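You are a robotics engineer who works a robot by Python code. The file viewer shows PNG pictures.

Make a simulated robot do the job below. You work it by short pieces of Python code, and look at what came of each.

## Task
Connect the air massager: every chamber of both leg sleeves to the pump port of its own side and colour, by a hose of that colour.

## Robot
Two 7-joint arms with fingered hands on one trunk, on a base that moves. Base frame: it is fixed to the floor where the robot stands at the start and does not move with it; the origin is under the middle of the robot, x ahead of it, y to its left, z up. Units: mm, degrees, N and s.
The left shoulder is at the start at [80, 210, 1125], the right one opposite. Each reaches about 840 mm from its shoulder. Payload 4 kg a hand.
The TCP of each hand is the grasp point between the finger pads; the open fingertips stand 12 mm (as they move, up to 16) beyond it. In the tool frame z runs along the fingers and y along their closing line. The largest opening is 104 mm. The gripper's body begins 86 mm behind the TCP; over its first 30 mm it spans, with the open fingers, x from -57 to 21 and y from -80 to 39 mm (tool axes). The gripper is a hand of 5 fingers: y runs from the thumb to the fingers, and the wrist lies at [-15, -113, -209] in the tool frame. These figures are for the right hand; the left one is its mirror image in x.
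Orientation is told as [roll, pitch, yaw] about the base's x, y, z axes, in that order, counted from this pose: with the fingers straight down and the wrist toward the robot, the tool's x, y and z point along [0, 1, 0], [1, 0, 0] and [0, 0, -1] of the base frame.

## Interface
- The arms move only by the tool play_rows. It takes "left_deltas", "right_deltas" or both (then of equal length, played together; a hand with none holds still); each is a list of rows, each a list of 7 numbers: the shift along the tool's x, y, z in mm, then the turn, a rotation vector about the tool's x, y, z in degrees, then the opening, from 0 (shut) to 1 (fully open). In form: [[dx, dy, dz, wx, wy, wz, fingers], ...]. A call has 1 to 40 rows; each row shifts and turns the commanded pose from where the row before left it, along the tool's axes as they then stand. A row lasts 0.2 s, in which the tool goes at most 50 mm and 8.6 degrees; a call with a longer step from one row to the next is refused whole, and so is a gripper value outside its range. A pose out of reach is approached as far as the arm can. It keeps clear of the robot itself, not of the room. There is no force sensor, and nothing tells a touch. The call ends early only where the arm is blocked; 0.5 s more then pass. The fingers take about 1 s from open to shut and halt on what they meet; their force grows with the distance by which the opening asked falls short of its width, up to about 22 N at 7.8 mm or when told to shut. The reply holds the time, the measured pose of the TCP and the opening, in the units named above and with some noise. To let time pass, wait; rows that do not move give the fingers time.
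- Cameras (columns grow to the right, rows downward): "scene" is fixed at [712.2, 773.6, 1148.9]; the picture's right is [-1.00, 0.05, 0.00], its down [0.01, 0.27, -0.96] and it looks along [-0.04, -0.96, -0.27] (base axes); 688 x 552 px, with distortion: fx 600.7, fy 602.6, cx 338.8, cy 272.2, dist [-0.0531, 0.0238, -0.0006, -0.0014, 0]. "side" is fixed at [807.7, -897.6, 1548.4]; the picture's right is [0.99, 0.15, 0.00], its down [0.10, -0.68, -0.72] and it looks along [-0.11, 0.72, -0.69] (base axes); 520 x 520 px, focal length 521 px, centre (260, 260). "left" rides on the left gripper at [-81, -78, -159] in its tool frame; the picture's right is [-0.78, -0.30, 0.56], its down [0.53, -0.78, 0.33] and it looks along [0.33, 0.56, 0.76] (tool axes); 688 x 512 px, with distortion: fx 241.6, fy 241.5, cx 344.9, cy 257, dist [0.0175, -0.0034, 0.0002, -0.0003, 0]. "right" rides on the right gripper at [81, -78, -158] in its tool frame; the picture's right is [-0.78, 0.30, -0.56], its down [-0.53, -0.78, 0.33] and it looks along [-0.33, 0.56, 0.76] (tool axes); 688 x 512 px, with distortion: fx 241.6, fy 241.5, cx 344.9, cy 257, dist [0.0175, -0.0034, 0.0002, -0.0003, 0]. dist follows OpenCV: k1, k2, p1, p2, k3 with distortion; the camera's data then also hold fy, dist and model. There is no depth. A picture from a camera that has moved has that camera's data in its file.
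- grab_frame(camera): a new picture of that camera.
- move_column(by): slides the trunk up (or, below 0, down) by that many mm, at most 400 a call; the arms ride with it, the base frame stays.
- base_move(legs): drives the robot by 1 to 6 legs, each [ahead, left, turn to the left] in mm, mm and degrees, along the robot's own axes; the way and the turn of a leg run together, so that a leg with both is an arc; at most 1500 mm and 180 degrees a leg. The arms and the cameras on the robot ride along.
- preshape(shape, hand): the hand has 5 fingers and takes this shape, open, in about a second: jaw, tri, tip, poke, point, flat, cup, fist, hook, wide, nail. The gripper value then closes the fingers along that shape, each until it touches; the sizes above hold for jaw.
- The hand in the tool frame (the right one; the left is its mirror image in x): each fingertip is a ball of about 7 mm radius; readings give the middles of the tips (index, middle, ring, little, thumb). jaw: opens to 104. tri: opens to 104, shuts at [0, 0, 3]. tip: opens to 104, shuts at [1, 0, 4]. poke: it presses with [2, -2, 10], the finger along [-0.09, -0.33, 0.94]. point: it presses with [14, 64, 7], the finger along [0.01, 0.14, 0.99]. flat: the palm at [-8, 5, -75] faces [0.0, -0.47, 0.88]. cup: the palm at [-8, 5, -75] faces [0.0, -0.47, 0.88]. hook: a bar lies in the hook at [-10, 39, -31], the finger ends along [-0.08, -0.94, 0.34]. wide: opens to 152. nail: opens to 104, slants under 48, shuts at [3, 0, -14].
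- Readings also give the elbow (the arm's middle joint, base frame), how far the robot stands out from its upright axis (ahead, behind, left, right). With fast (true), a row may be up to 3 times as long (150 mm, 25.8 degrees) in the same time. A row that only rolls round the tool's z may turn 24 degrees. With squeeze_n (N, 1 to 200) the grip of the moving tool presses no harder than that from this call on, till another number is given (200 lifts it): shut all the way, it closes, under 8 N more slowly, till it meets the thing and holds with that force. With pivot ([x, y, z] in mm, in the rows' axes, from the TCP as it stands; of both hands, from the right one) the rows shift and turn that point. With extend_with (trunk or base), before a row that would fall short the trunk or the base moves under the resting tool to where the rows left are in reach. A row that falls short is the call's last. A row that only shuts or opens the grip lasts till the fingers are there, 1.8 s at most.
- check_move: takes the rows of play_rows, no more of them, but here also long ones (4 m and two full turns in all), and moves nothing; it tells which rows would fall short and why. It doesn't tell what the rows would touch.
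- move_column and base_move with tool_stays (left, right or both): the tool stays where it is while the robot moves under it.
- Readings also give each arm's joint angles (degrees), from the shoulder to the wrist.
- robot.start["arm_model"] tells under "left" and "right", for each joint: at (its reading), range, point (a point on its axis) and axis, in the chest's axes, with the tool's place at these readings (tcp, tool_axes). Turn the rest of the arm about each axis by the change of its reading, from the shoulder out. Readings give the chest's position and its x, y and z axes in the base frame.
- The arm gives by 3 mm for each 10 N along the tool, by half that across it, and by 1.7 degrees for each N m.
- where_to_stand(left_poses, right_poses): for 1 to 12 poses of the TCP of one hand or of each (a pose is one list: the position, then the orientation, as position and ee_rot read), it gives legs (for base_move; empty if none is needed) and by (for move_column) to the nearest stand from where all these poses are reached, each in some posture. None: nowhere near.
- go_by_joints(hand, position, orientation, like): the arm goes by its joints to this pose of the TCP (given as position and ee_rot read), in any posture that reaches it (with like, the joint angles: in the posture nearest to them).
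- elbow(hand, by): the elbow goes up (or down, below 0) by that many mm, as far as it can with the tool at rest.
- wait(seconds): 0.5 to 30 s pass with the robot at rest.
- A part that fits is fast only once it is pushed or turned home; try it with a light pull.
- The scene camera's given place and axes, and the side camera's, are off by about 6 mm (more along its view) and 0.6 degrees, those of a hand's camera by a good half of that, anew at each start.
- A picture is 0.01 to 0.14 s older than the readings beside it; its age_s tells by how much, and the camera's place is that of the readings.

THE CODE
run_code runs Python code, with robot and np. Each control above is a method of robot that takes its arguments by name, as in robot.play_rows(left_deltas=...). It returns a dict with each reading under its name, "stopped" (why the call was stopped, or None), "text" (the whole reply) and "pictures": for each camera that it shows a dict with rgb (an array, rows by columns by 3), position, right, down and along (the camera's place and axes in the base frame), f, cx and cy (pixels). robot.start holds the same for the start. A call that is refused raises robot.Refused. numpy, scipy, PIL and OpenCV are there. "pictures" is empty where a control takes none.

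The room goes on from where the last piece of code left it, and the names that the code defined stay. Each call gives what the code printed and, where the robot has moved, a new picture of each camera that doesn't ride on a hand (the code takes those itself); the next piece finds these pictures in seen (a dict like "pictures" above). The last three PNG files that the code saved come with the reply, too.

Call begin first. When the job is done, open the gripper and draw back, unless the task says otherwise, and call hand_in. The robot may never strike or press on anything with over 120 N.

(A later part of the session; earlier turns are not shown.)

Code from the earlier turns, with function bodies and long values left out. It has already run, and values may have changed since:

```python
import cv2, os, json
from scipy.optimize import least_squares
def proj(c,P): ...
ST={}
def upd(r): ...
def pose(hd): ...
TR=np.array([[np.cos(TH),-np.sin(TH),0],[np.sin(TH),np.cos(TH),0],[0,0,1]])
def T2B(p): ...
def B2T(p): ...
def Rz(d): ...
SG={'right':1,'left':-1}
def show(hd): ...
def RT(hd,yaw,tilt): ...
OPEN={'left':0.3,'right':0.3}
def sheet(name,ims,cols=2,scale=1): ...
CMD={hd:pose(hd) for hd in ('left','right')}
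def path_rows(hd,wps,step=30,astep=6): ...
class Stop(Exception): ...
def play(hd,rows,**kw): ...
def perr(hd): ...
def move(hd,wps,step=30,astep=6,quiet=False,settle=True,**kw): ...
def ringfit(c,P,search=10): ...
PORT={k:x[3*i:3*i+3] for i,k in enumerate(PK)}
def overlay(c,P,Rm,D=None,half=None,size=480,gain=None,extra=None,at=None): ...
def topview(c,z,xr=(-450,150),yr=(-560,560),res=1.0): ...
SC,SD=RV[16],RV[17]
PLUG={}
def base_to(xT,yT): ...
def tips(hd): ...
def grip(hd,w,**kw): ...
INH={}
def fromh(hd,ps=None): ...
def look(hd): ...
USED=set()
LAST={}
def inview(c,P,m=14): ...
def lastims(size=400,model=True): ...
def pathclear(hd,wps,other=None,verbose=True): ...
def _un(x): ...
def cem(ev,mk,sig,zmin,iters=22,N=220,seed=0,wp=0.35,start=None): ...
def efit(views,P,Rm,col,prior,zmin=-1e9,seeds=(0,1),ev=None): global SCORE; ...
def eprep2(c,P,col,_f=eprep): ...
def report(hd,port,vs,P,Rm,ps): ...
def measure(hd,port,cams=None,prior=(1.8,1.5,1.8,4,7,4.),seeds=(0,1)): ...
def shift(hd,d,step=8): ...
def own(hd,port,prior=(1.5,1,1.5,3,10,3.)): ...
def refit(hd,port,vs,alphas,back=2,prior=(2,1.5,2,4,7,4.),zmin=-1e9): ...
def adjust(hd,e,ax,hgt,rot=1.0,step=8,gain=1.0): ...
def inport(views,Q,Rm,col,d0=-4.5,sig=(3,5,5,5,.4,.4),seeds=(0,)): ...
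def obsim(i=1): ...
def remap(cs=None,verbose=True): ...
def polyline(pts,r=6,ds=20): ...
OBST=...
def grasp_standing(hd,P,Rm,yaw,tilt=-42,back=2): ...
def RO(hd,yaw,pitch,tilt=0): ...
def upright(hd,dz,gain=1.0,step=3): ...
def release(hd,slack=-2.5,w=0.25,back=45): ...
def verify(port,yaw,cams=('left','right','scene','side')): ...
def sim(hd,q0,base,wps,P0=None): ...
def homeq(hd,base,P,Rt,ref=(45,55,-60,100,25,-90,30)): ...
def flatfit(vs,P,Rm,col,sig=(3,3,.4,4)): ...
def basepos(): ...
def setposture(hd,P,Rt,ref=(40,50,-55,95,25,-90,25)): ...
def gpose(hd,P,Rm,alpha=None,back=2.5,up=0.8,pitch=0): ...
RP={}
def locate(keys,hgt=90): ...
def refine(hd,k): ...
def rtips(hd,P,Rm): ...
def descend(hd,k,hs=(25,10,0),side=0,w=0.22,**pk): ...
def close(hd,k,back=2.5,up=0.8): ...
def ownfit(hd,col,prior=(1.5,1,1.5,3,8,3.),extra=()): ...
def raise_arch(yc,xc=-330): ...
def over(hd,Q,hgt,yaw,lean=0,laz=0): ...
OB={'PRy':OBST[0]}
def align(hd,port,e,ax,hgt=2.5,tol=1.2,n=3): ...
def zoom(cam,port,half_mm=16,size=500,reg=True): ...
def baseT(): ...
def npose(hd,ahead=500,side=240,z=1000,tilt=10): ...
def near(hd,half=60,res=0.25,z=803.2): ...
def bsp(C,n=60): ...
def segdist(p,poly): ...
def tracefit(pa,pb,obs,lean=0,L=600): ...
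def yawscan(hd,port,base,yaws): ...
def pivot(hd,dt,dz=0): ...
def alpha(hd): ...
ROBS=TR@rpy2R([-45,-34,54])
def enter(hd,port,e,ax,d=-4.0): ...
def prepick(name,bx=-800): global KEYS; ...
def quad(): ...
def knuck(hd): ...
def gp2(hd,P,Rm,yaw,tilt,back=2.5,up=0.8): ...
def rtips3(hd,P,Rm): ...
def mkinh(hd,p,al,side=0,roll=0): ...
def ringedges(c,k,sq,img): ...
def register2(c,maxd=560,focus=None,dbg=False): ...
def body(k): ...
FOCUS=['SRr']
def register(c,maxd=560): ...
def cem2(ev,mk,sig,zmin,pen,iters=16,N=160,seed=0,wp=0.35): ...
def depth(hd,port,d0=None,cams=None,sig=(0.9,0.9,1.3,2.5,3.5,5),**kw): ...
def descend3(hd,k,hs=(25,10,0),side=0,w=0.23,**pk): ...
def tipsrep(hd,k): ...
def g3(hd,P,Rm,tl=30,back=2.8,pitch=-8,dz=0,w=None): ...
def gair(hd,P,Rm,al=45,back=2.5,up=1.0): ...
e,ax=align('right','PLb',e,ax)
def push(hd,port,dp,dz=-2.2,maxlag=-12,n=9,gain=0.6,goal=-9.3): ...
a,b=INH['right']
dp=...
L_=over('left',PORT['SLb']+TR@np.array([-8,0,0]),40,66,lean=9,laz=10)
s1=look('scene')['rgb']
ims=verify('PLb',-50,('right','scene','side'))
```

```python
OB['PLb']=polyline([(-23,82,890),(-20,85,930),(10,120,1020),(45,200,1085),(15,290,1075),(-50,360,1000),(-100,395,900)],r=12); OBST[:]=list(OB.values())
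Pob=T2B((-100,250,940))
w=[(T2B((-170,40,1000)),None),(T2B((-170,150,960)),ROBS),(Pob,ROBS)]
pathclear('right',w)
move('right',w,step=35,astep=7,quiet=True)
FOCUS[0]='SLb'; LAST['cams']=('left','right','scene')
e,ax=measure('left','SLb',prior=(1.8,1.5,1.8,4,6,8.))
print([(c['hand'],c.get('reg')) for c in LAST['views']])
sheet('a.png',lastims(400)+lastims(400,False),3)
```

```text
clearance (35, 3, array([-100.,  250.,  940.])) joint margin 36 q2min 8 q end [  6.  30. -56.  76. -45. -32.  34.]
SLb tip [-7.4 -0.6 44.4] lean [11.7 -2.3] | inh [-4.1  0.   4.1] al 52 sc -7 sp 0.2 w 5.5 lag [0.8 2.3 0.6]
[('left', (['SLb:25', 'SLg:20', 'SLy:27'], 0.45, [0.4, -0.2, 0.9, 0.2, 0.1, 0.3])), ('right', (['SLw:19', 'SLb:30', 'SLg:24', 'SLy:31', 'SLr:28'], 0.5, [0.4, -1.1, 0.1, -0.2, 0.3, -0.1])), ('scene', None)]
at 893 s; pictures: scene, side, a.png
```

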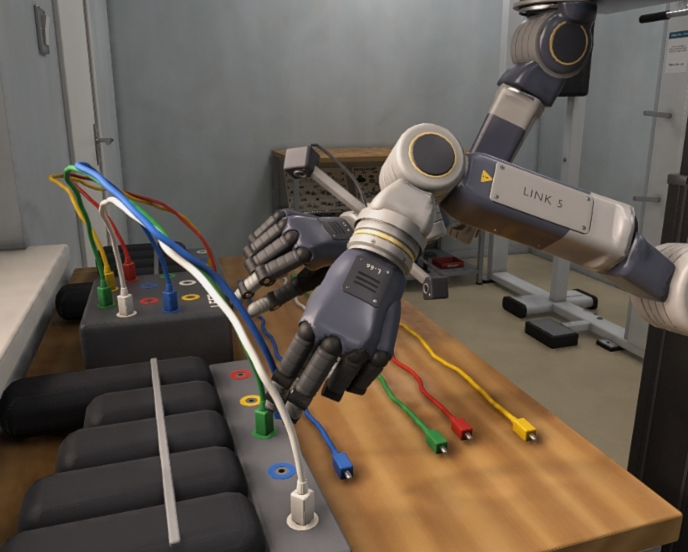

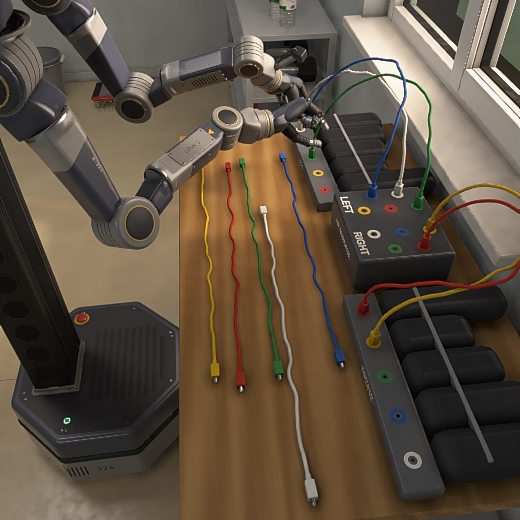

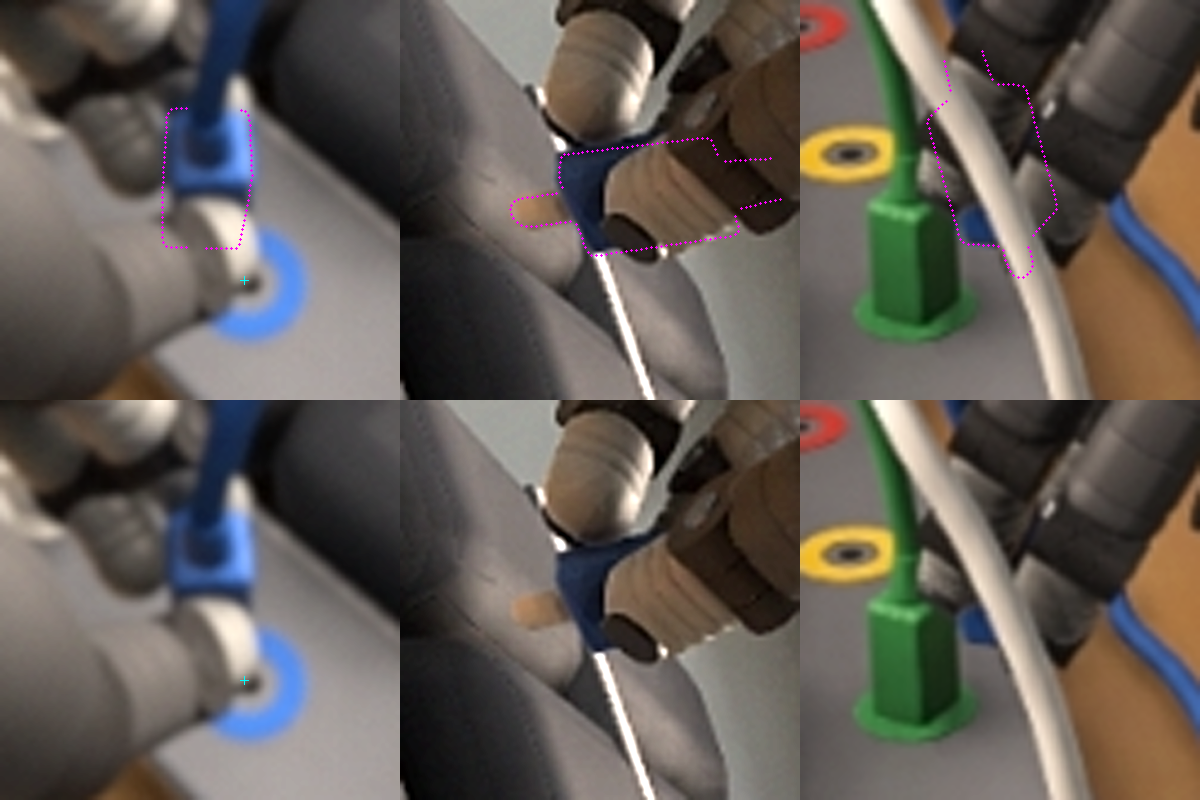

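```python
for hd in ('left','right','scene','side'):
    c=look(hd); print(hd); c.setdefault('hand',hd)
    img=c['rgb'].astype(np.float32); sq=np.sqrt(img)
    for k in PORT:
        if not k.startswith('SL') or not inview(c,PORT[k],4): continue
        e=ringedges(c,k,sq,img)
        if len(e)<8: continue
        gx=np.arange(-6,6.1,0.2); S=np.stack(np.meshgrid(gx,gx),-1).reshape(-1,2); r=S@e[:,5:7].T-e[:,7]; sc=np.exp(-(r/0.45)**2).sum(1)-0.12*(S**2).sum(1)
        inl=np.abs(r[sc.argmax()])<1.2; A=np.c_[e[inl,5:7],np.ones(inl.sum())]; x=np.linalg.lstsq(A,e[inl,7],rcond=None)[0]
        f=ringfit(c,PORT[k],search=4.5)
        print('  ',k,len(e),inl.sum(),S[sc.argmax()].round(1),'lsq',x.round(2),'mpp %.2f'%(np.linalg.norm(PORT[k]-c['position'])/c['f']),None if f is None else ((f[0]-proj(c,PORT[k])[0]).round(1),round(f[1],2)))
```

```text
left
   SLb 26 26 [-0.6  1.6] lsq [-0.    1.74 -0.57] mpp 1.09 (array([1.7, 3.1]), np.float64(0.52))
   SLg 40 25 [2.2 1.4] lsq [ 1.2   1.97 -0.96] mpp 1.05 (array([0.2, 3. ]), np.float64(0.2))
   SLy 48 36 [1.  2.4] lsq [ 1.75  2.4  -0.6 ] mpp 1.09 (array([1.8, 2.5]), np.float64(0.0))
right
   SLw 30 24 [-3.8 -2.8] lsq [-4.41 -2.87 -0.53] mpp 1.23 (array([-4.2, -3. ]), np.float64(0.42))
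   SLb 46 37 [-2.4  0. ] lsq [-2.54 -0.06  0.08] mpp 1.07 (array([-3.3, -1.2]), np.float64(0.23))
   SLg 39 28 [-3.2  0.2] lsq [-3.49  0.01 -0.25] mpp 0.97 (array([-5.6, -0.9]), np.float64(0.44))
   SLy 48 34 [-1.8  1.6] lsq [-1.97  1.05 -0.45] mpp 0.94 (array([-2.1,  0.6]), np.float64(0.12))
   SLr 48 38 [-1.8 -0.4] lsq [-1.82 -0.18 -0.07] mpp 1.01 (array([-1.9,  1.1]), np.float64(0.32))
scene
   SLw 34 29 [ 2. -1.] lsq [ 2.28 -0.4  -0.56] mpp 0.85 (array([ 2.4, -0.6]), np.float64(0.34))
   SLb 48 44 [ 2.4 -0.2] lsq [ 2.01 -0.16 -0.39] mpp 0.94 (array([ 1.1, -0.2]), np.float64(0.31))
   SLg 37 29 [2.2 0. ] lsq [ 1.62  0.37 -0.4 ] mpp 1.04 (array([ 2.3, -1.3]), np.float64(0.37))
   SLy 47 34 [1. 0.] lsq [ 0.72 -0.07 -0.17] mpp 1.14 (array([-0.2, -0.1]), np.float64(0.12))
   SLr 47 33 [0.8 0.2] lsq [ 0.46  0.27 -0.2 ] mpp 1.24 (array([-0.2,  0. ]), np.float64(0.11))
side
   SLw 16 15 [-0.8  0. ] lsq [-0.71 -0.06 -0.03] mpp 2.80 (array([-0.7,  0.1]), np.float64(0.3))
   SLg 15 14 [-0.4  0. ] lsq [-0.32  0.62 -0.25] mpp 2.58 (array([-0.4, -1. ]), np.float64(0.43))
   SLy 22 21 [-0.2  0. ] lsq [-0.27 -0.01 -0.08] mpp 2.47 (array([-0.2, -0. ]), np.float64(0.03))
   SLr 26 26 [0.4 0.2] lsq [ 0.1   0.17 -0.23] mpp 2.36 (array([-0.1, -0. ]), np.float64(0.08))
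at 893 s; pictures: none, as the robot has not moved
```

```python
def ringsets(c,ks):
    img=c['rgb'].astype(np.float32); sq=np.sqrt(img); out=[]
    gx=np.arange(-6,6.1,0.25); S=np.stack(np.meshgrid(gx,gx),-1).reshape(-1,2)
    for k in ks:
        if not inview(c,PORT[k],4): continue
        e=ringedges(c,k,sq,img)
        if len(e)<10: continue
        r=S@e[:,5:7].T-e[:,7]+0.3; sc=np.exp(-(r/0.5)**2).sum(1)-0.12*(S**2).sum(1); inl=np.abs(r[sc.argmax()])<0.9
        if inl.sum()<12 or np.linalg.eigvalsh(e[inl,5:7].T@e[inl,5:7])[0]<1.5: continue
        out.append((k,e[inl]))
    return out
def remap(cs=None,verbose=True,bodies=('SL','SR','P')):
    cs=cs or [look('side'),look('scene')]
    for bd in bodies:
        ks=[k for k in PORT if body(k)==bd]; obs=[(c,k,e) for c in cs for k,e in ringsets(c,ks)]
        if len(obs)<2: print(bd,'no rings'); continue
        C=np.mean([PORT[k] for k in ks],0); mv=lambda u,P:C+(P-C)@Rz(u[2]).T+np.r_[u[:2],0]
        def res(u): return np.r_[np.concatenate([(((proj(c,mv(u,e[:,:3]))-e[:,3:5])*e[:,5:7]).sum(1)-u[3])*(0.5 if k in USED else 1) for c,k,e in obs])/0.4,u/np.array([5,5,.7,.5])]
        o=least_squares(res,np.zeros(4),loss='soft_l1')
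        if verbose: print(bd,len(obs),'shift',(np.r_[o.x[:2],0]@TR)[:2].round(1),'turn %.2f rad %.2f'%(o.x[2],o.x[3]),end='; ')
        if bd!='P' or np.linalg.norm(o.x[:2])>0.8:
            for k in ks: PORT[k]=mv(o.x,PORT[k])
    print()
remap(); remap()
print({k:B2T(PORT[k]).round(1).tolist() for k in PORT if k[0]=='S'})
RO_=12.9
e,ax=measure('left','SLb',('left','right'),prior=(1.8,1.5,1.8,4,6,8.))
print([(c['hand'],c.get('reg')) for c in LAST['views']])
```

```text
SL 9 shift [-0.9  0.3] turn 0.44 rad 0.22; SR 5 shift [-0.1  0.1] turn -0.03 rad 0.27; P 17 shift [-0.1 -0. ] turn 0.11 rad 0.06; 
SL 8 shift [-0.1 -0.1] turn 0.12 rad 0.16; SR 5 shift [ 0.1 -0.2] turn 0.04 rad 0.27; P 17 shift [-0.2 -0.1] turn 0.07 rad 0.07; 
{'SLw': [-107.5, 469.4, 831.2], 'SLb': [-105.0, 399.4, 830.9], 'SLg': [-102.0, 329.4, 830.8], 'SLy': [-99.1, 259.4, 830.9], 'SLr': [-96.5, 189.4, 830.6], 'SRr': [-102.8, -182.6, 829.8], 'SRy': [-102.8, -252.6, 829.7], 'SRg': [-102.9, -322.8, 829.4], 'SRb': [-103.1, -392.6, 829.2], 'SRw': [-103.2, -462.7, 829.0]}
SLb tip [-6.1 -0.9 43.9] lean [10.2  0.3] | inh [-4.6  0.5  4.1] al 54 sc 1 sp 0.0 w 5.5 lag [0.8 2.3 0.6]
[('left', (['SLb:24', 'SLg:24', 'SLy:48'], 0.48, [-0.7, 0.1, 1.4, 0.1, -0.0, -0.0])), ('right', (['SLw:31', 'SLb:35', 'SLg:29', 'SLy:34', 'SLr:31'], 0.36, [1.0, -1.5, 0.4, -0.1, -0.0, -0.2]))]
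at 893 s; pictures: none, as the robot has not moved
```

```python
adjust('left',e,ax,12,step=10); e,ax=measure('left','SLb',('left','right','scene'),prior=(1.8,1.5,1.8,4,5,6.))
ims=lastims(400)
e,ax=align('left','SLb',e,ax)
print([(c['hand'],c.get('reg')) for c in LAST['views']])
sheet('a.png',ims+lastims(400)+[zoom('scene','SLb',size=400),zoom('right','SLb',size=400)],3)
```

```text
SLb tip [ 1.3  1.4 10.6] lean [-0.7  0.1] | inh [-4.9 -0.2  5.4] al 55 sc 0 sp 0.0 w 5.5 lag [-0.3  0.3  0.3]
SLb tip [-1.   0.7  3.4] lean [0.6 0.1] | inh [-2.5 -0.2  5.3] al 54 sc 6 sp 0.0 w 5.4 lag [-0.3  0.2 -0.8]
SLb tip [ 0.7 -0.9  3. ] lean [1.  1.8] | inh [-3.   1.5  6.6] al 54 sc 4 sp 0.0 w 5.5 lag [-1.2  1.9 -0.6]
[('left', (['SLg:22', 'SLy:36'], 0.19, [-1.9, -0.8, -0.2, 0.0, -0.0, 0.1])), ('right', (['SLw:29', 'SLb:26', 'SLg:24', 'SLy:35', 'SLr:32'], 0.38, [1.0, -0.9, -0.5, 0.0, 0.1, -0.2])), ('scene', None)]
at 896 s; pictures: scene, side, a.png
```

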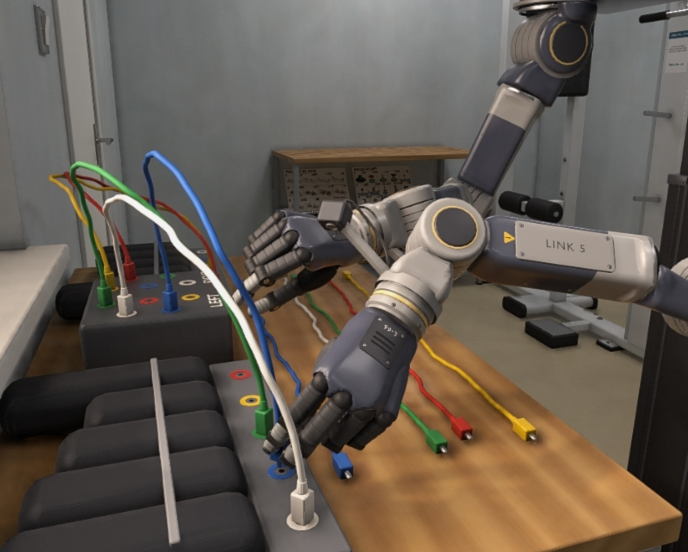

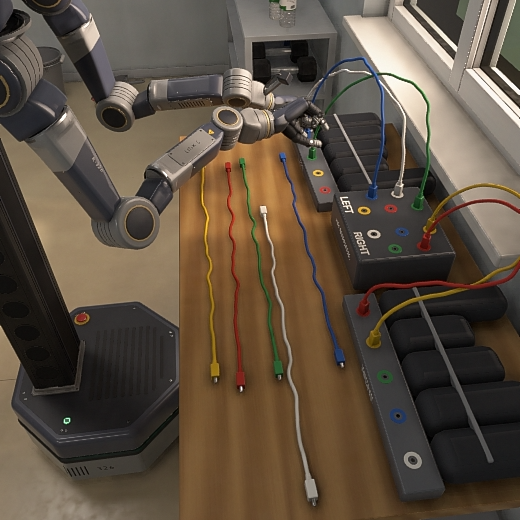

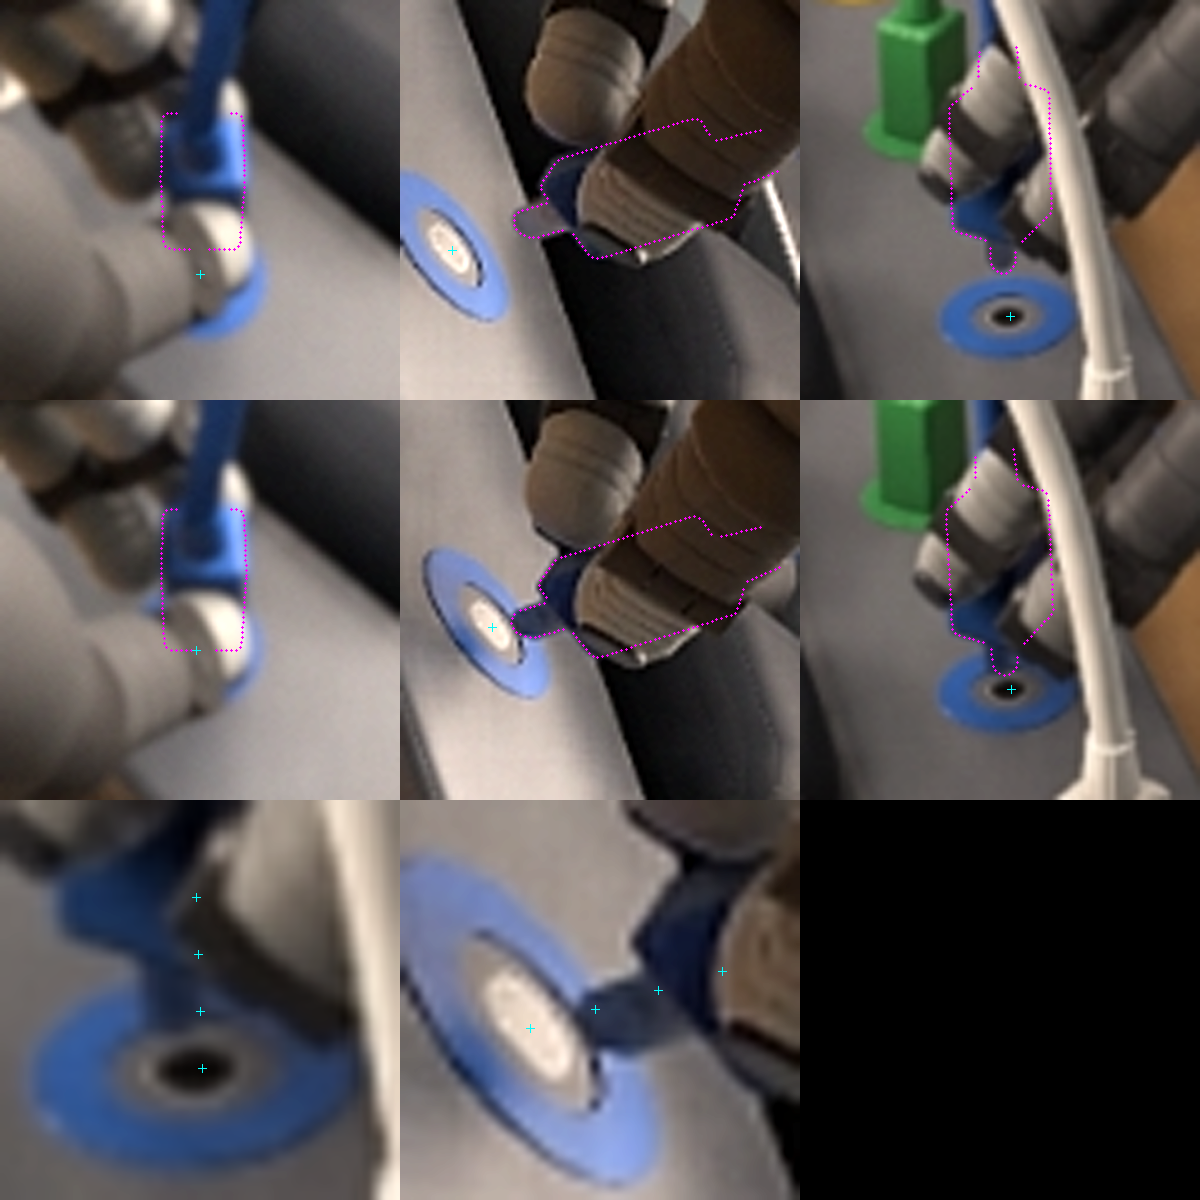

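```python
e2=TR@np.array([1.6,-0.3,3.2])
dp=enter('left','SLb',e2,ax,d=-4.5)
ims=[zoom('scene','SLb',size=400),zoom('right','SLb',size=400)]
if dp<-1.8: dp=push('left','SLb',dp,n=5)
sheet('a.png',lastims(400)+ims+[zoom('right','SLb',size=400)],3)
```

```text
SLb depth -3.3 lean [-0.5  1.1] off [-0.2 -0.1] sc 1 cmd z 851.3 lag [ 1.9  0.  -0.6] inh [-7.3  2.5  6.2] al 56 knuck 23.7
SLb depth -4.0 lean [-2.   3.9] off [0.1 0.3] sc 3 cmd z 849.2 lag [-0.8 -0.4 -2.6] inh [-4.6  3.2  3.4] al 58 knuck 21.9
SLb depth -4.7 lean [-1.8  2.1] off [-0.5 -0.2] sc 2 cmd z 847.2 lag [ 0.4  0.3 -4.4] inh [-5.7  3.5  4.6] al 60 knuck 22.2
SLb depth -6.1 lean [-0.6  1.4] off [ 0.2 -0.3] sc -1 cmd z 845.1 lag [-0.7 -0.1 -5.9] inh [-4.2  2.8  5.1] al 60 knuck 20.2
SLb depth -6.3 lean [-3.5 -1.8] off [-0.1 -0.6] sc -0 cmd z 843.0 lag [ 1.8  0.3 -6.2] inh [-5.7  2.8  5. ] al 62 knuck 21.9
SLb depth -11.1 lean [-0.9  1.1] off [-0. -0.] sc -3 cmd z 841.2 lag [ 1.2  0.4 -6.2] inh [-2.9  2.8  7.1] al 63 knuck 18.1
at 907 s; pictures: scene, side, a.png
```

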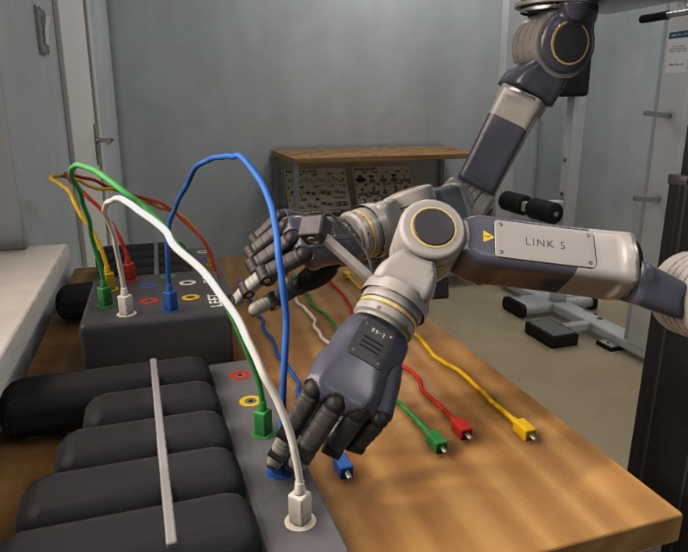

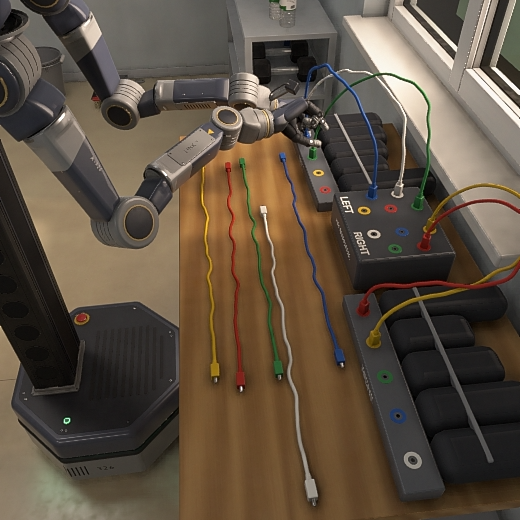

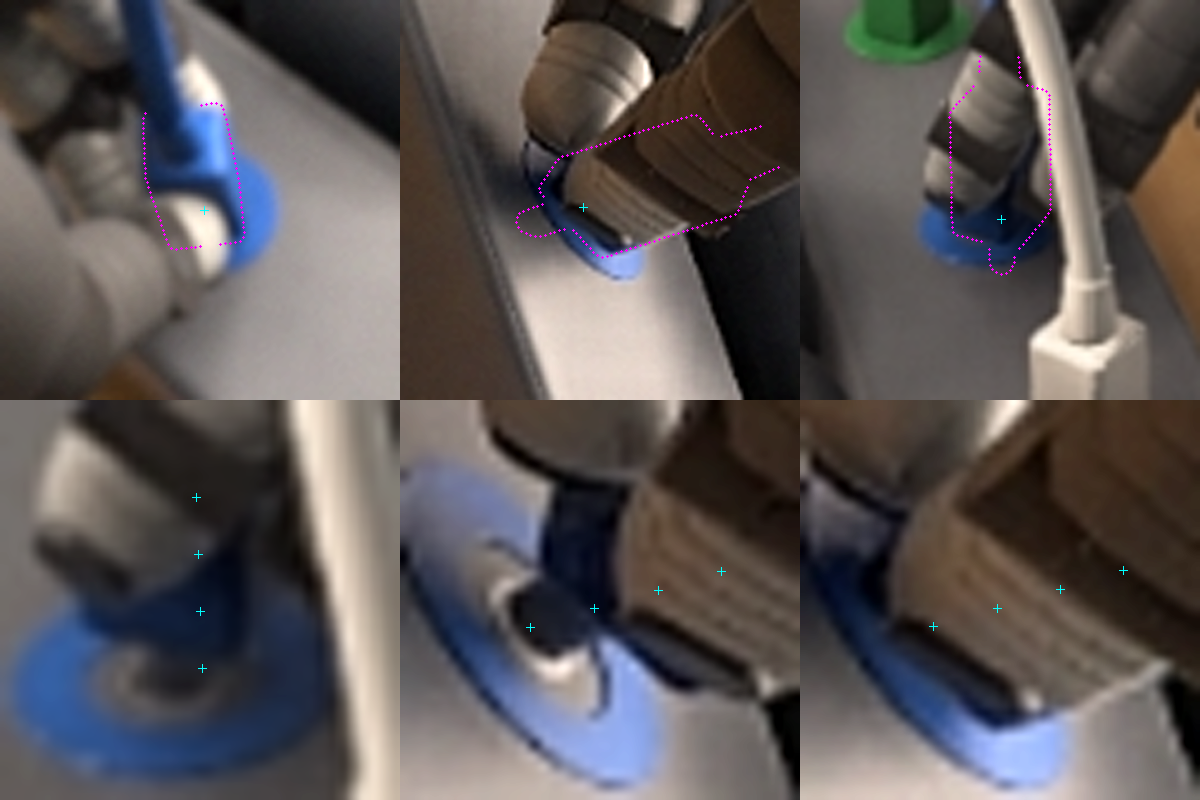

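```python
upright('left',-1.2,0)
release('left'); USED.add('SLb')
remap(bodies=('SL',)); remap(bodies=('SL',))
ims=verify('SLb',66,('left','right','scene'))
sheet('a.png',ims+[zoom('scene','SLb',size=330),zoom('right','SLb',size=330)],3)
```

```text
SL 9 shift [1.3 0.5] turn -0.59 rad 0.08; 
SL 8 shift [0.1 0.1] turn 0.20 rad 0.04; 
SLb depth -9.7 lean [-1.5  1.2] sc 15
at 913 s; pictures: scene, side, a.png
```

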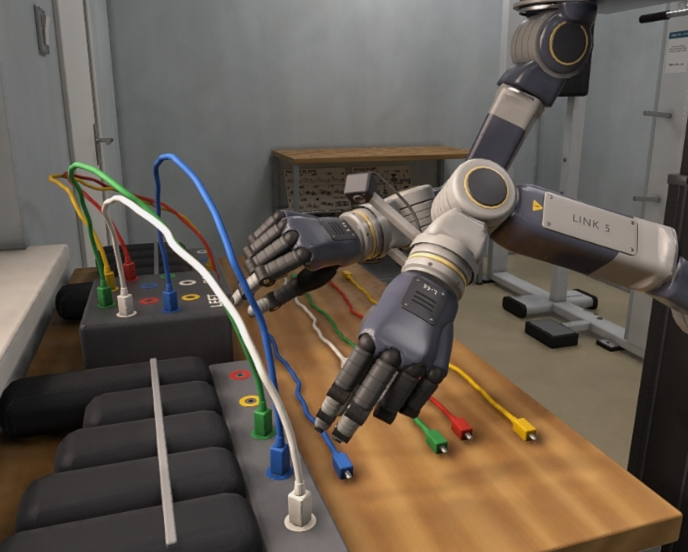

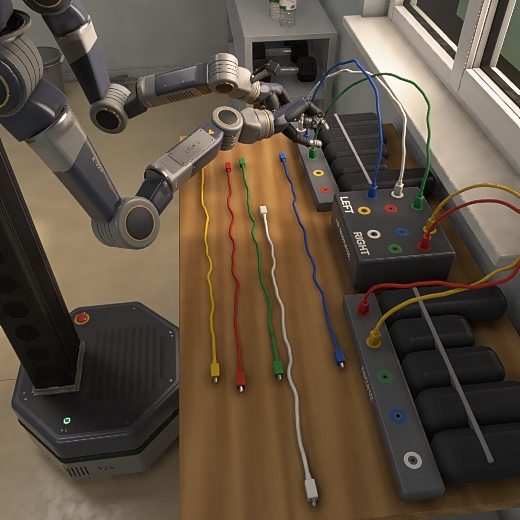

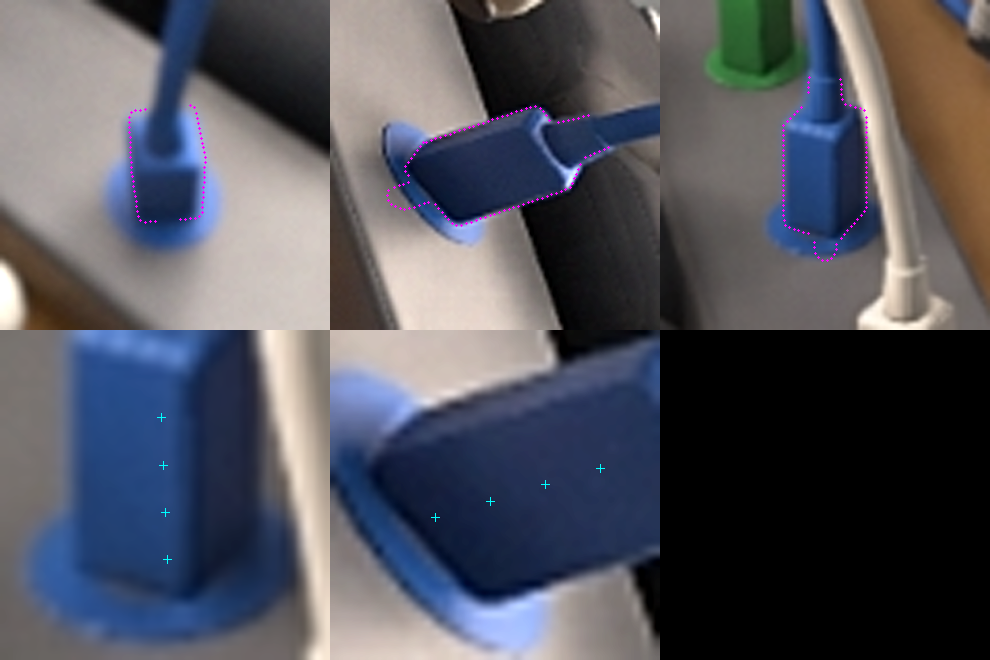

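```python
wr=[(T2B((-200,100,975)),RT('right',-50,-25)),npose('right',ahead=480)]
pathclear('right',wr); move('right',wr,step=35,astep=7,quiet=True)
wl=[(CMD['left'][0]+TR@np.array([-80,0,60]),None),npose('left',ahead=480)]
pathclear('left',wl); move('left',wl,step=35,astep=7,quiet=True)
upd(robot.preshape(shape='tip',hand='left')); OPEN['left']=1.0; grip('left',0.22)
X=tracefit('PLb','SLb',[(SC,[(168,280),(163,235),(157,190),(157,162),(165,156),(185,170),(210,210),(240,270),(265,330),(277,390),(279,435)]),(SD,[(374,180),(380,140),(381,100),(374,72),(360,60),(340,60),(322,73),(310,100)])])
OB['PLb']=polyline(np.vstack([B2T(PORT['PLb']),X,B2T(PORT['SLb'])]),r=10); OBST[:]=list(OB.values())
base_to(-840,-190)
for hd in CMD: show(hd)
```

```text
clearance (-13, 13, array([-140.,  190.,  954.])) joint margin 10 q2min 24 q end [  24.   28.  -24.  117.    1. -105.    0.]
 clearance (48, 0, array([-173.,  411.,  900.])) joint margin 10 q2min 10 q end [  21.   30.  -25.  115.    2. -105.    2.]
cost 11.4 [[-23.0, 82.0, 912.0], [-20.0, 99.0, 1010.0], [-20.0, 137.0, 1074.0], [-19.0, 194.0, 1101.0], [-30.0, 270.0, 1099.0], [-61.0, 347.0, 1060.0], [-93.0, 398.0, 974.0], [-103.0, 401.0, 883.0]]
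base [-836.48 -191.51    0.  ] 16.5 chest z 1236.3
left T [-359.07   50.78 1000.4 ] rpy [10.2  0.  15.1] w 22.1 q [  22.   30.  -26.  115.    2. -105.    2.] elb [-645.   84.  966.]
right T [-358.22 -429.14  998.9 ] rpy [-10.   0.  15.] w 25.8 q [  23.   27.  -24.  117.    1. -106.    0.] elb [-639. -452.  958.]
at 928 s; pictures: scene, side
```

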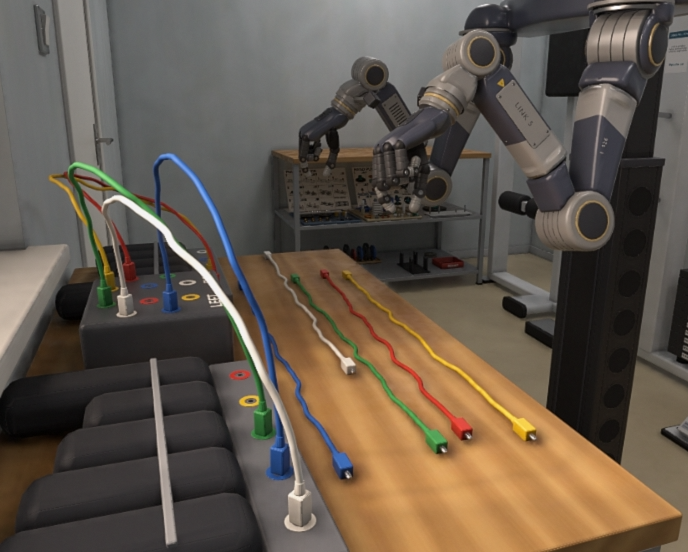

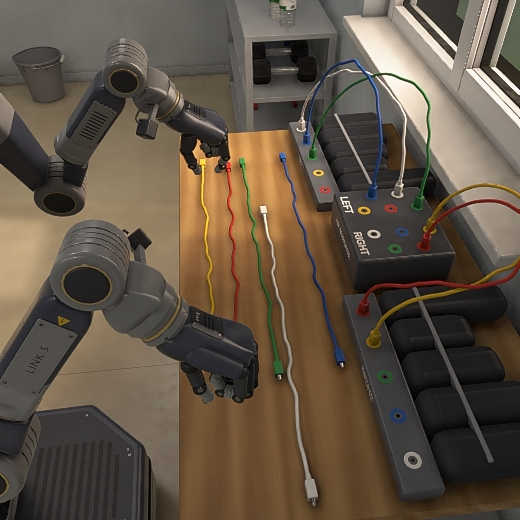

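```python
def smove(hd,w,mn=8,**kw):
    if pathclear(hd,w)<mn: raise Stop('clearance')
    kw.setdefault('quiet',True); kw.setdefault('step',35); kw.setdefault('astep',7)
    return move(hd,w,**kw)
ims=locate({'right':'g2R'})+[near('right')]
ims+=[descend('right','g2R',side=-1.5,w=0.21)]
sheet('a.png',ims,3)
```

```text
g2R [-269.6 -271.6  807. ] moved [ 0.4  0.2 -0. ] dir -89.4 sc 7
g2R tips (along,side,up) [[-1.2, 18.9, 3.5], [-1.9, -18.2, 4.8]] sc 1 q [-18.  41. -45.  46. -32. -88.  39.]
at 935 s; pictures: scene, side, a.png
```

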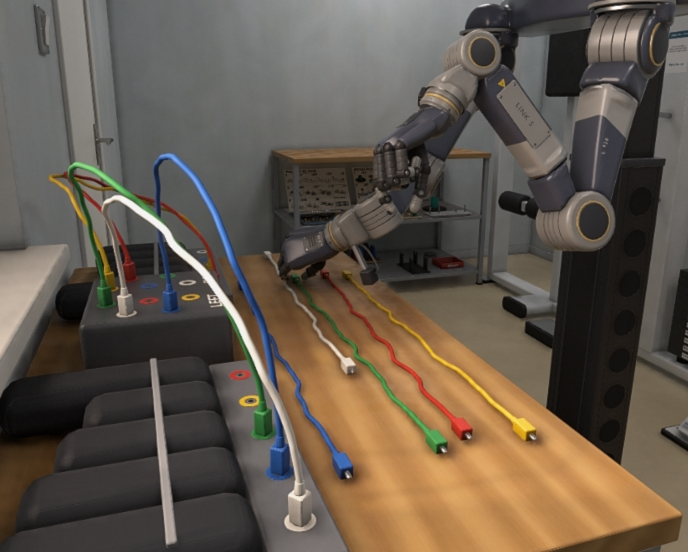

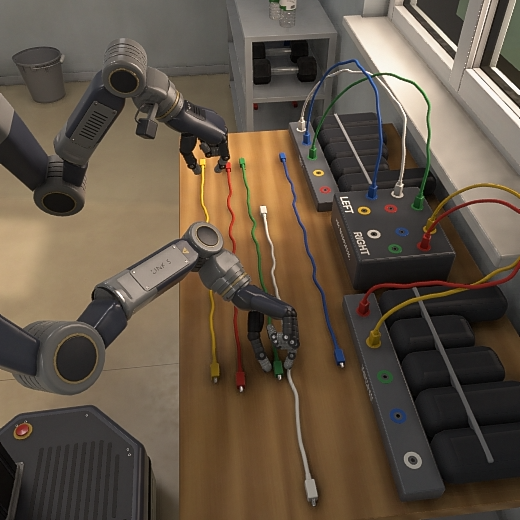

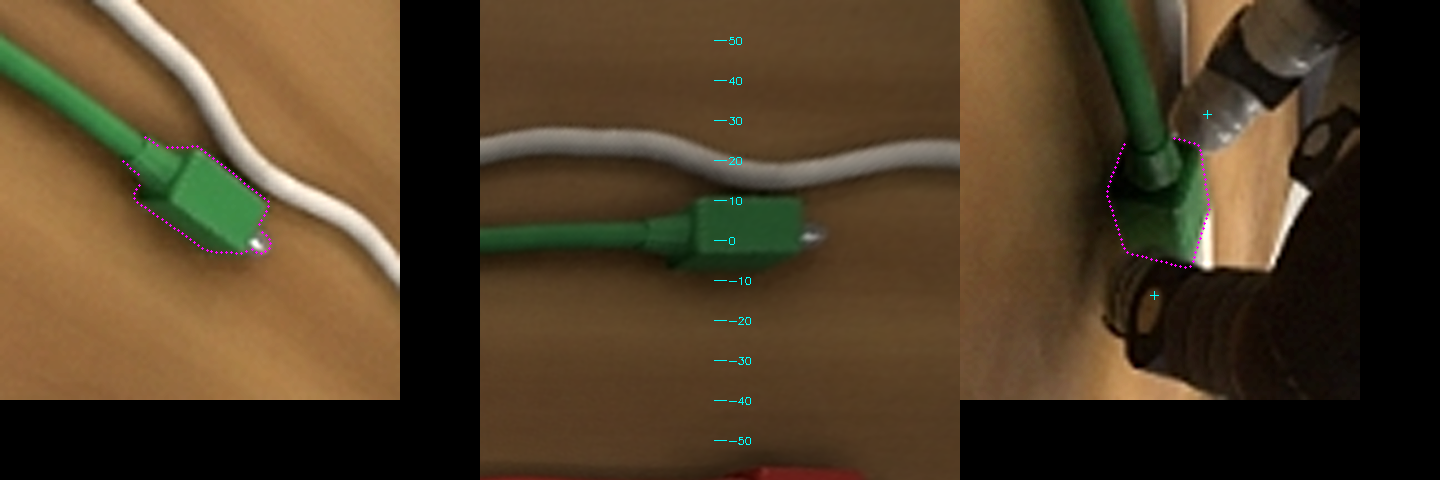

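```python
def spread(hd,w=0.36,s0=-4,s1=2,ahead=40):
    P,Rm=RP[hd]; Pg,Rt=gpose(hd,P,Rm,back=-ahead,up=1.8); y=Rt[:,1]
    shift(hd,(0,0,max(0,Pg[2]+20-CMD[hd][0][2])),step=10); OPEN[hd]=0.03
    move(hd,[(Pg+s0*y+[0,0,20],Rt)],step=12,quiet=True)
    shift(hd,Pg+s0*y-pose(hd)[0],step=7)
    OPEN[hd]=w; play(hd,path_rows(hd,[(CMD[hd][0]+(s1-s0)*y,None)],2)+[[0,0,0,0,0,0,w]]*3)
    im=overlay(look(hd),None,None,at=pose(hd)[0],size=400,half=55)
    grip(hd,0.2); shift(hd,(0,0,24),step=10)
    return im
ims=[spread('right')]
ims+=[descend('right','g2R',side=-1,w=0.21)]
sheet('a.png',ims,3)
```

```text
g2R tips (along,side,up) [[-3.1, 16.8, 0.3], [-2.8, -18.1, 1.7]] sc 1 q [-18.  41. -45.  45. -31. -88.  40.]
at 946 s; pictures: scene, side, a.png
```

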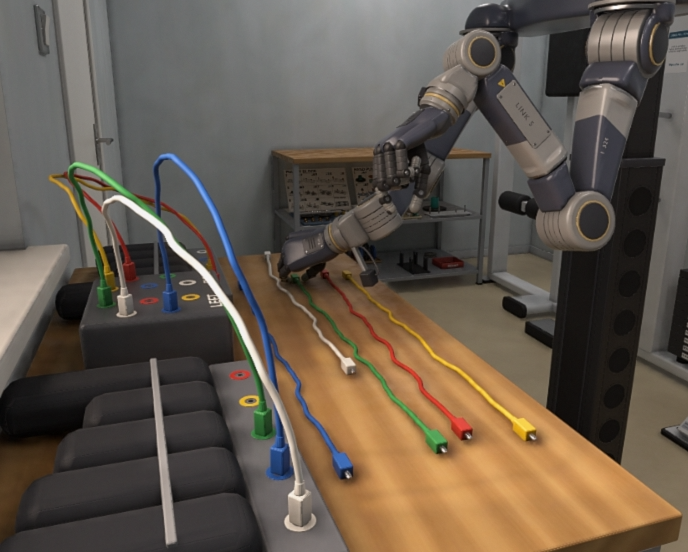

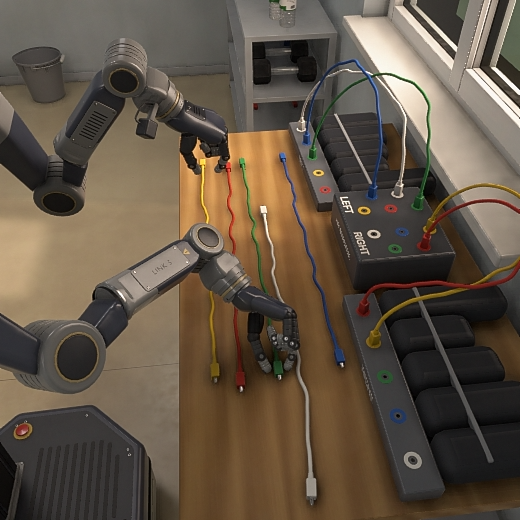

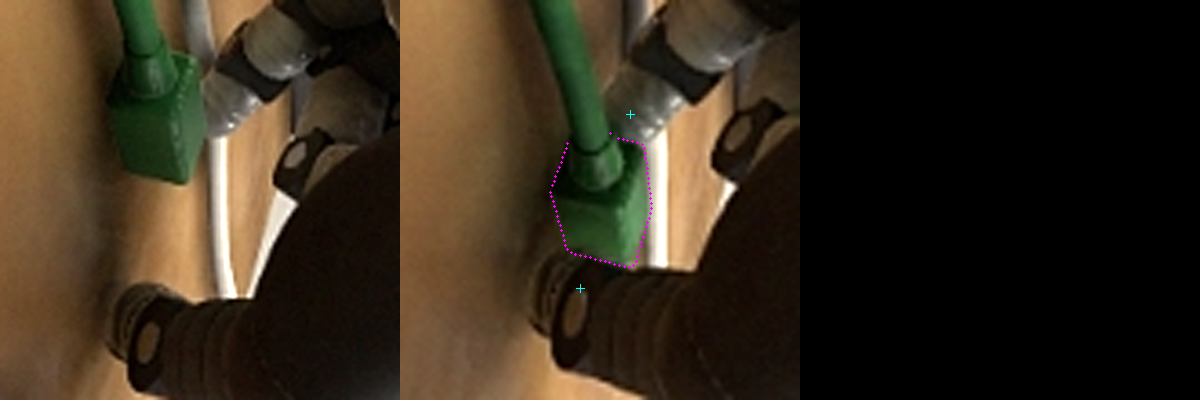

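```python
def dragout(hd,k,x,yedge):
    close(hd,k); P0,_=fromh(hd); tgt=T2B((x,yedge,807.5)); d=tgt-P0
    move(hd,[(CMD[hd][0]+np.r_[d[:2],0],None),(CMD[hd][0]+d,None)],step=18,quiet=True)
    grip(hd,0.16); grip(hd,0.3); shift(hd,(0,0,35),step=12)
    v1=look(hd)
    move(hd,[(tgt+[0,0,75],RT(hd,0,-12))],step=25,astep=7,quiet=True)
    v2=look(hd)
    upd(robot.preshape(shape='tri',hand=hd)); OPEN[hd]=1.0; grip(hd,0.26)
    n=TR@np.array([0,-SG[hd]*0.993,-0.12]); y_=TR@np.array([1.,0,0]); R0_=np.stack([np.cross(y_,n),y_,n],1)
    P,Rm=efit([v1,v2],tgt-[0,0,6],R0_,k[0],(3,4,5,5,5,10),seeds=(0,1)); print(B2T(P),Rm[:,2]@TR,Rm[:,1]@TR,LAST['score']); RP[hd]=(P,Rm)
    return [overlay(c,P,Rm,size=400,half=50) for c in (v1,v2)]
ims=dragout('right','g2R',-290,-545)
sheet('a.png',ims+[topview(look('side'),804,xr=(-450,-50),res=1.4)],3)
```

```text
g2R w 5.9 [1.0, 11.6, 5.3] [-0.4, -11.8, 3.5]
[-293.73 -545.74  801.36] [-0.   -0.99 -0.13] [ 1.   -0.01  0.04] 17.762282902513466
at 962 s; pictures: scene, side
```

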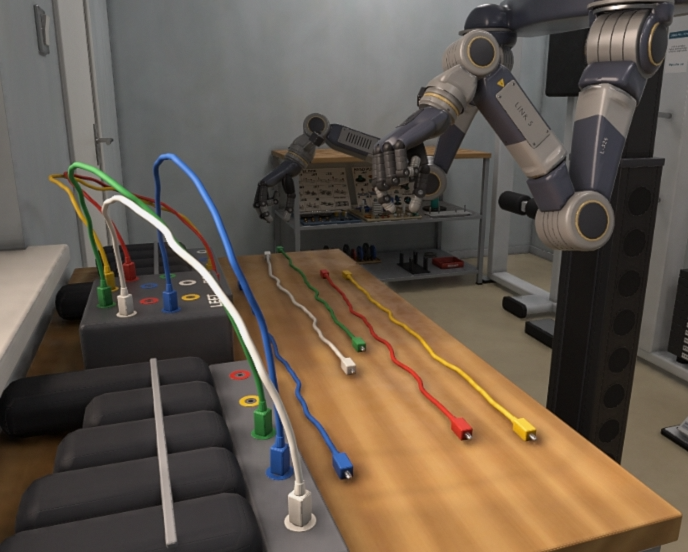

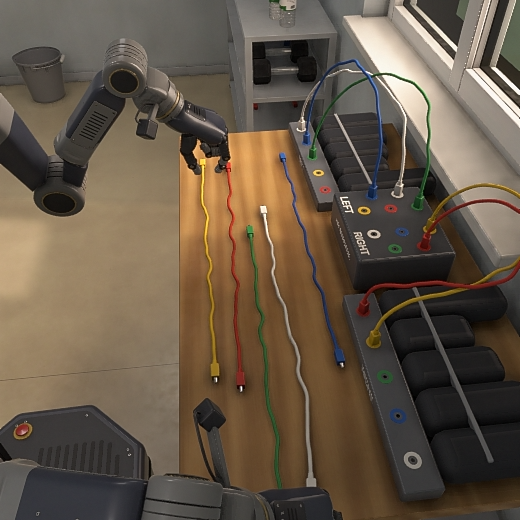

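```python
_sheet=sheet
def sheet(name,ims,cols=2,scale=1):
    W=max(i.shape[1] for i in ims); H=max(i.shape[0] for i in ims)
    while cols>1 and W*cols>1900: cols-=1
    _sheet(name,ims,cols,scale)
def airdown(hd,col,al=42,back=4.0,up=1.0):
    P,Rm=RP[hd]; Pg,Rt=gair(hd,P,Rm,al,back,up); OPEN[hd]=0.26
    move(hd,[(Pg+[0,0,25],Rt)],step=20,astep=7,quiet=True)
    for hgt in (8,0,0):
        c=look(hd); P1,R1=efit([c],*RP[hd],col,(1.2,1.2,0.8,1,1,2),seeds=(0,)); Pg,_=gair(hd,P1,Rm,al,back,up); d=Pg+[0,0,hgt]-pose(hd)[0]
        if np.linalg.norm(d)>1.3: shift(hd,d,step=8)
    c=look(hd); P1,R1=efit([c],*RP[hd],col,(1.2,1.2,0.8,1,1,2),seeds=(0,)); LAST[hd]=(P1,R1)
    print(B2T(P1),rtips3(hd,P1,R1).round(1).tolist(),'%.0f'%LAST['score'],perr(hd)[0])
    return [overlay(c,P1,R1,size=400,half=45,extra=list(tips(hd)[[0,1,4]]))]
ims+=airdown('right','g')
sheet('a.png',ims,3)
```

```text
[-293.45 -546.04  800.8 ] [[-9.9, 19.6, -6.5, 795.7], [4.1, 18.3, 6.2, 806.4], [-4.3, -22.5, -0.1, 801.3]] 11 [-0.75 -0.61  0.57]
at 966 s; pictures: scene, side, a.png
```

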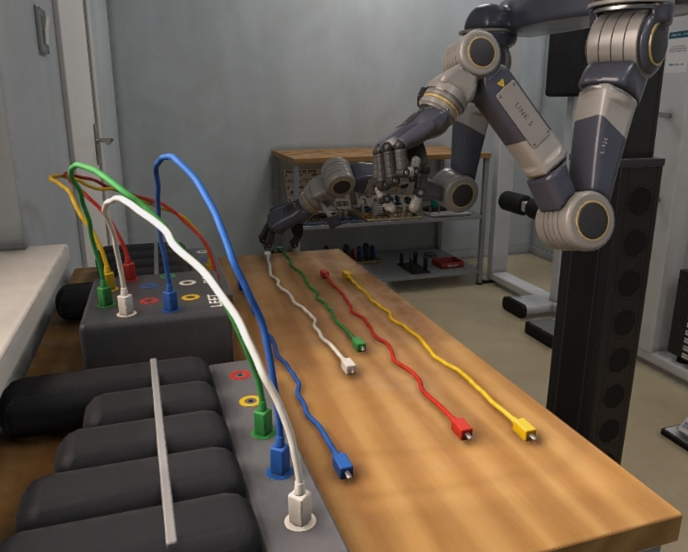

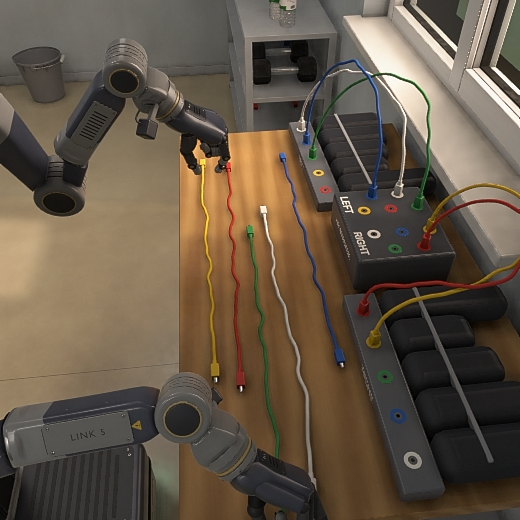

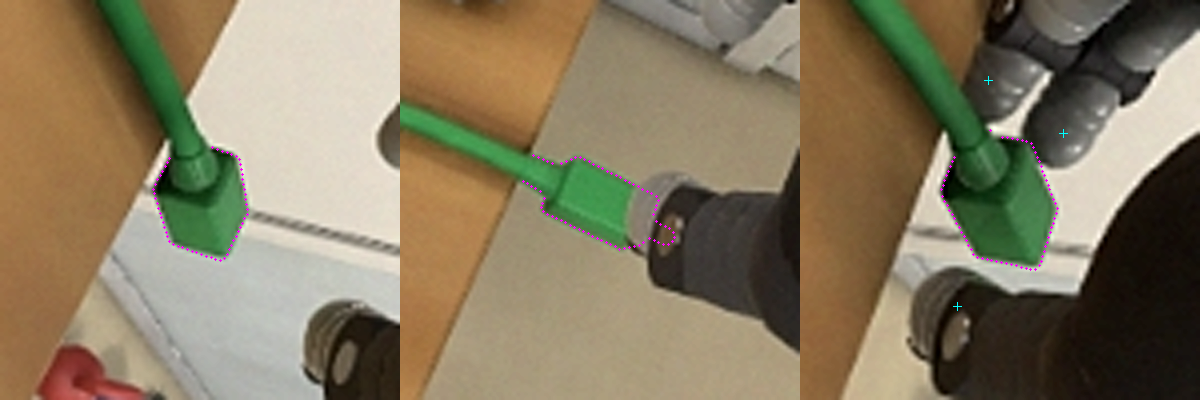

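```python
def airclose(hd,col,d=None):
    if d is not None: shift(hd,d,step=3)
    grip(hd,0.0); shift(hd,(0,0,22),step=8); print(ST[hd+'_fingertips'])
    INH[hd]=mkinh(hd,(-2.2*SG[hd],0,6.5),47)
    return ownfit(hd,col,prior=(2,1.5,2,4,6,8.))
R1=LAST['right'][1]
ims=airclose('right','g',np.array([0,0,1.0])-0.7*R1[:,2]+1.5*pose('right')[1][:,1])
PLUG['g2L']=(T2B((-275,88,807)),PLUG['g2L'][1])
ims+=locate({'left':'g2L'})+[near('left')]
sheet('a.png',ims,3)
```

```text
[[9.1, 11.9, 4.7], [-7.7, 11.9, 3.6], [-25.1, -5.0, -66.6], [-36.8, -5.8, -70.0], [-0.9, -11.9, 2.4]]
right inh [-3.2 -1.3  7.5] al 45 side 1 lean [-1. 79.] sc 5 w 9.6
g2L [-281.7   90.8  807. ] moved [-6.7  2.8 -0. ] dir 89.0 sc 5
at 971 s; pictures: scene, side, a.png
```

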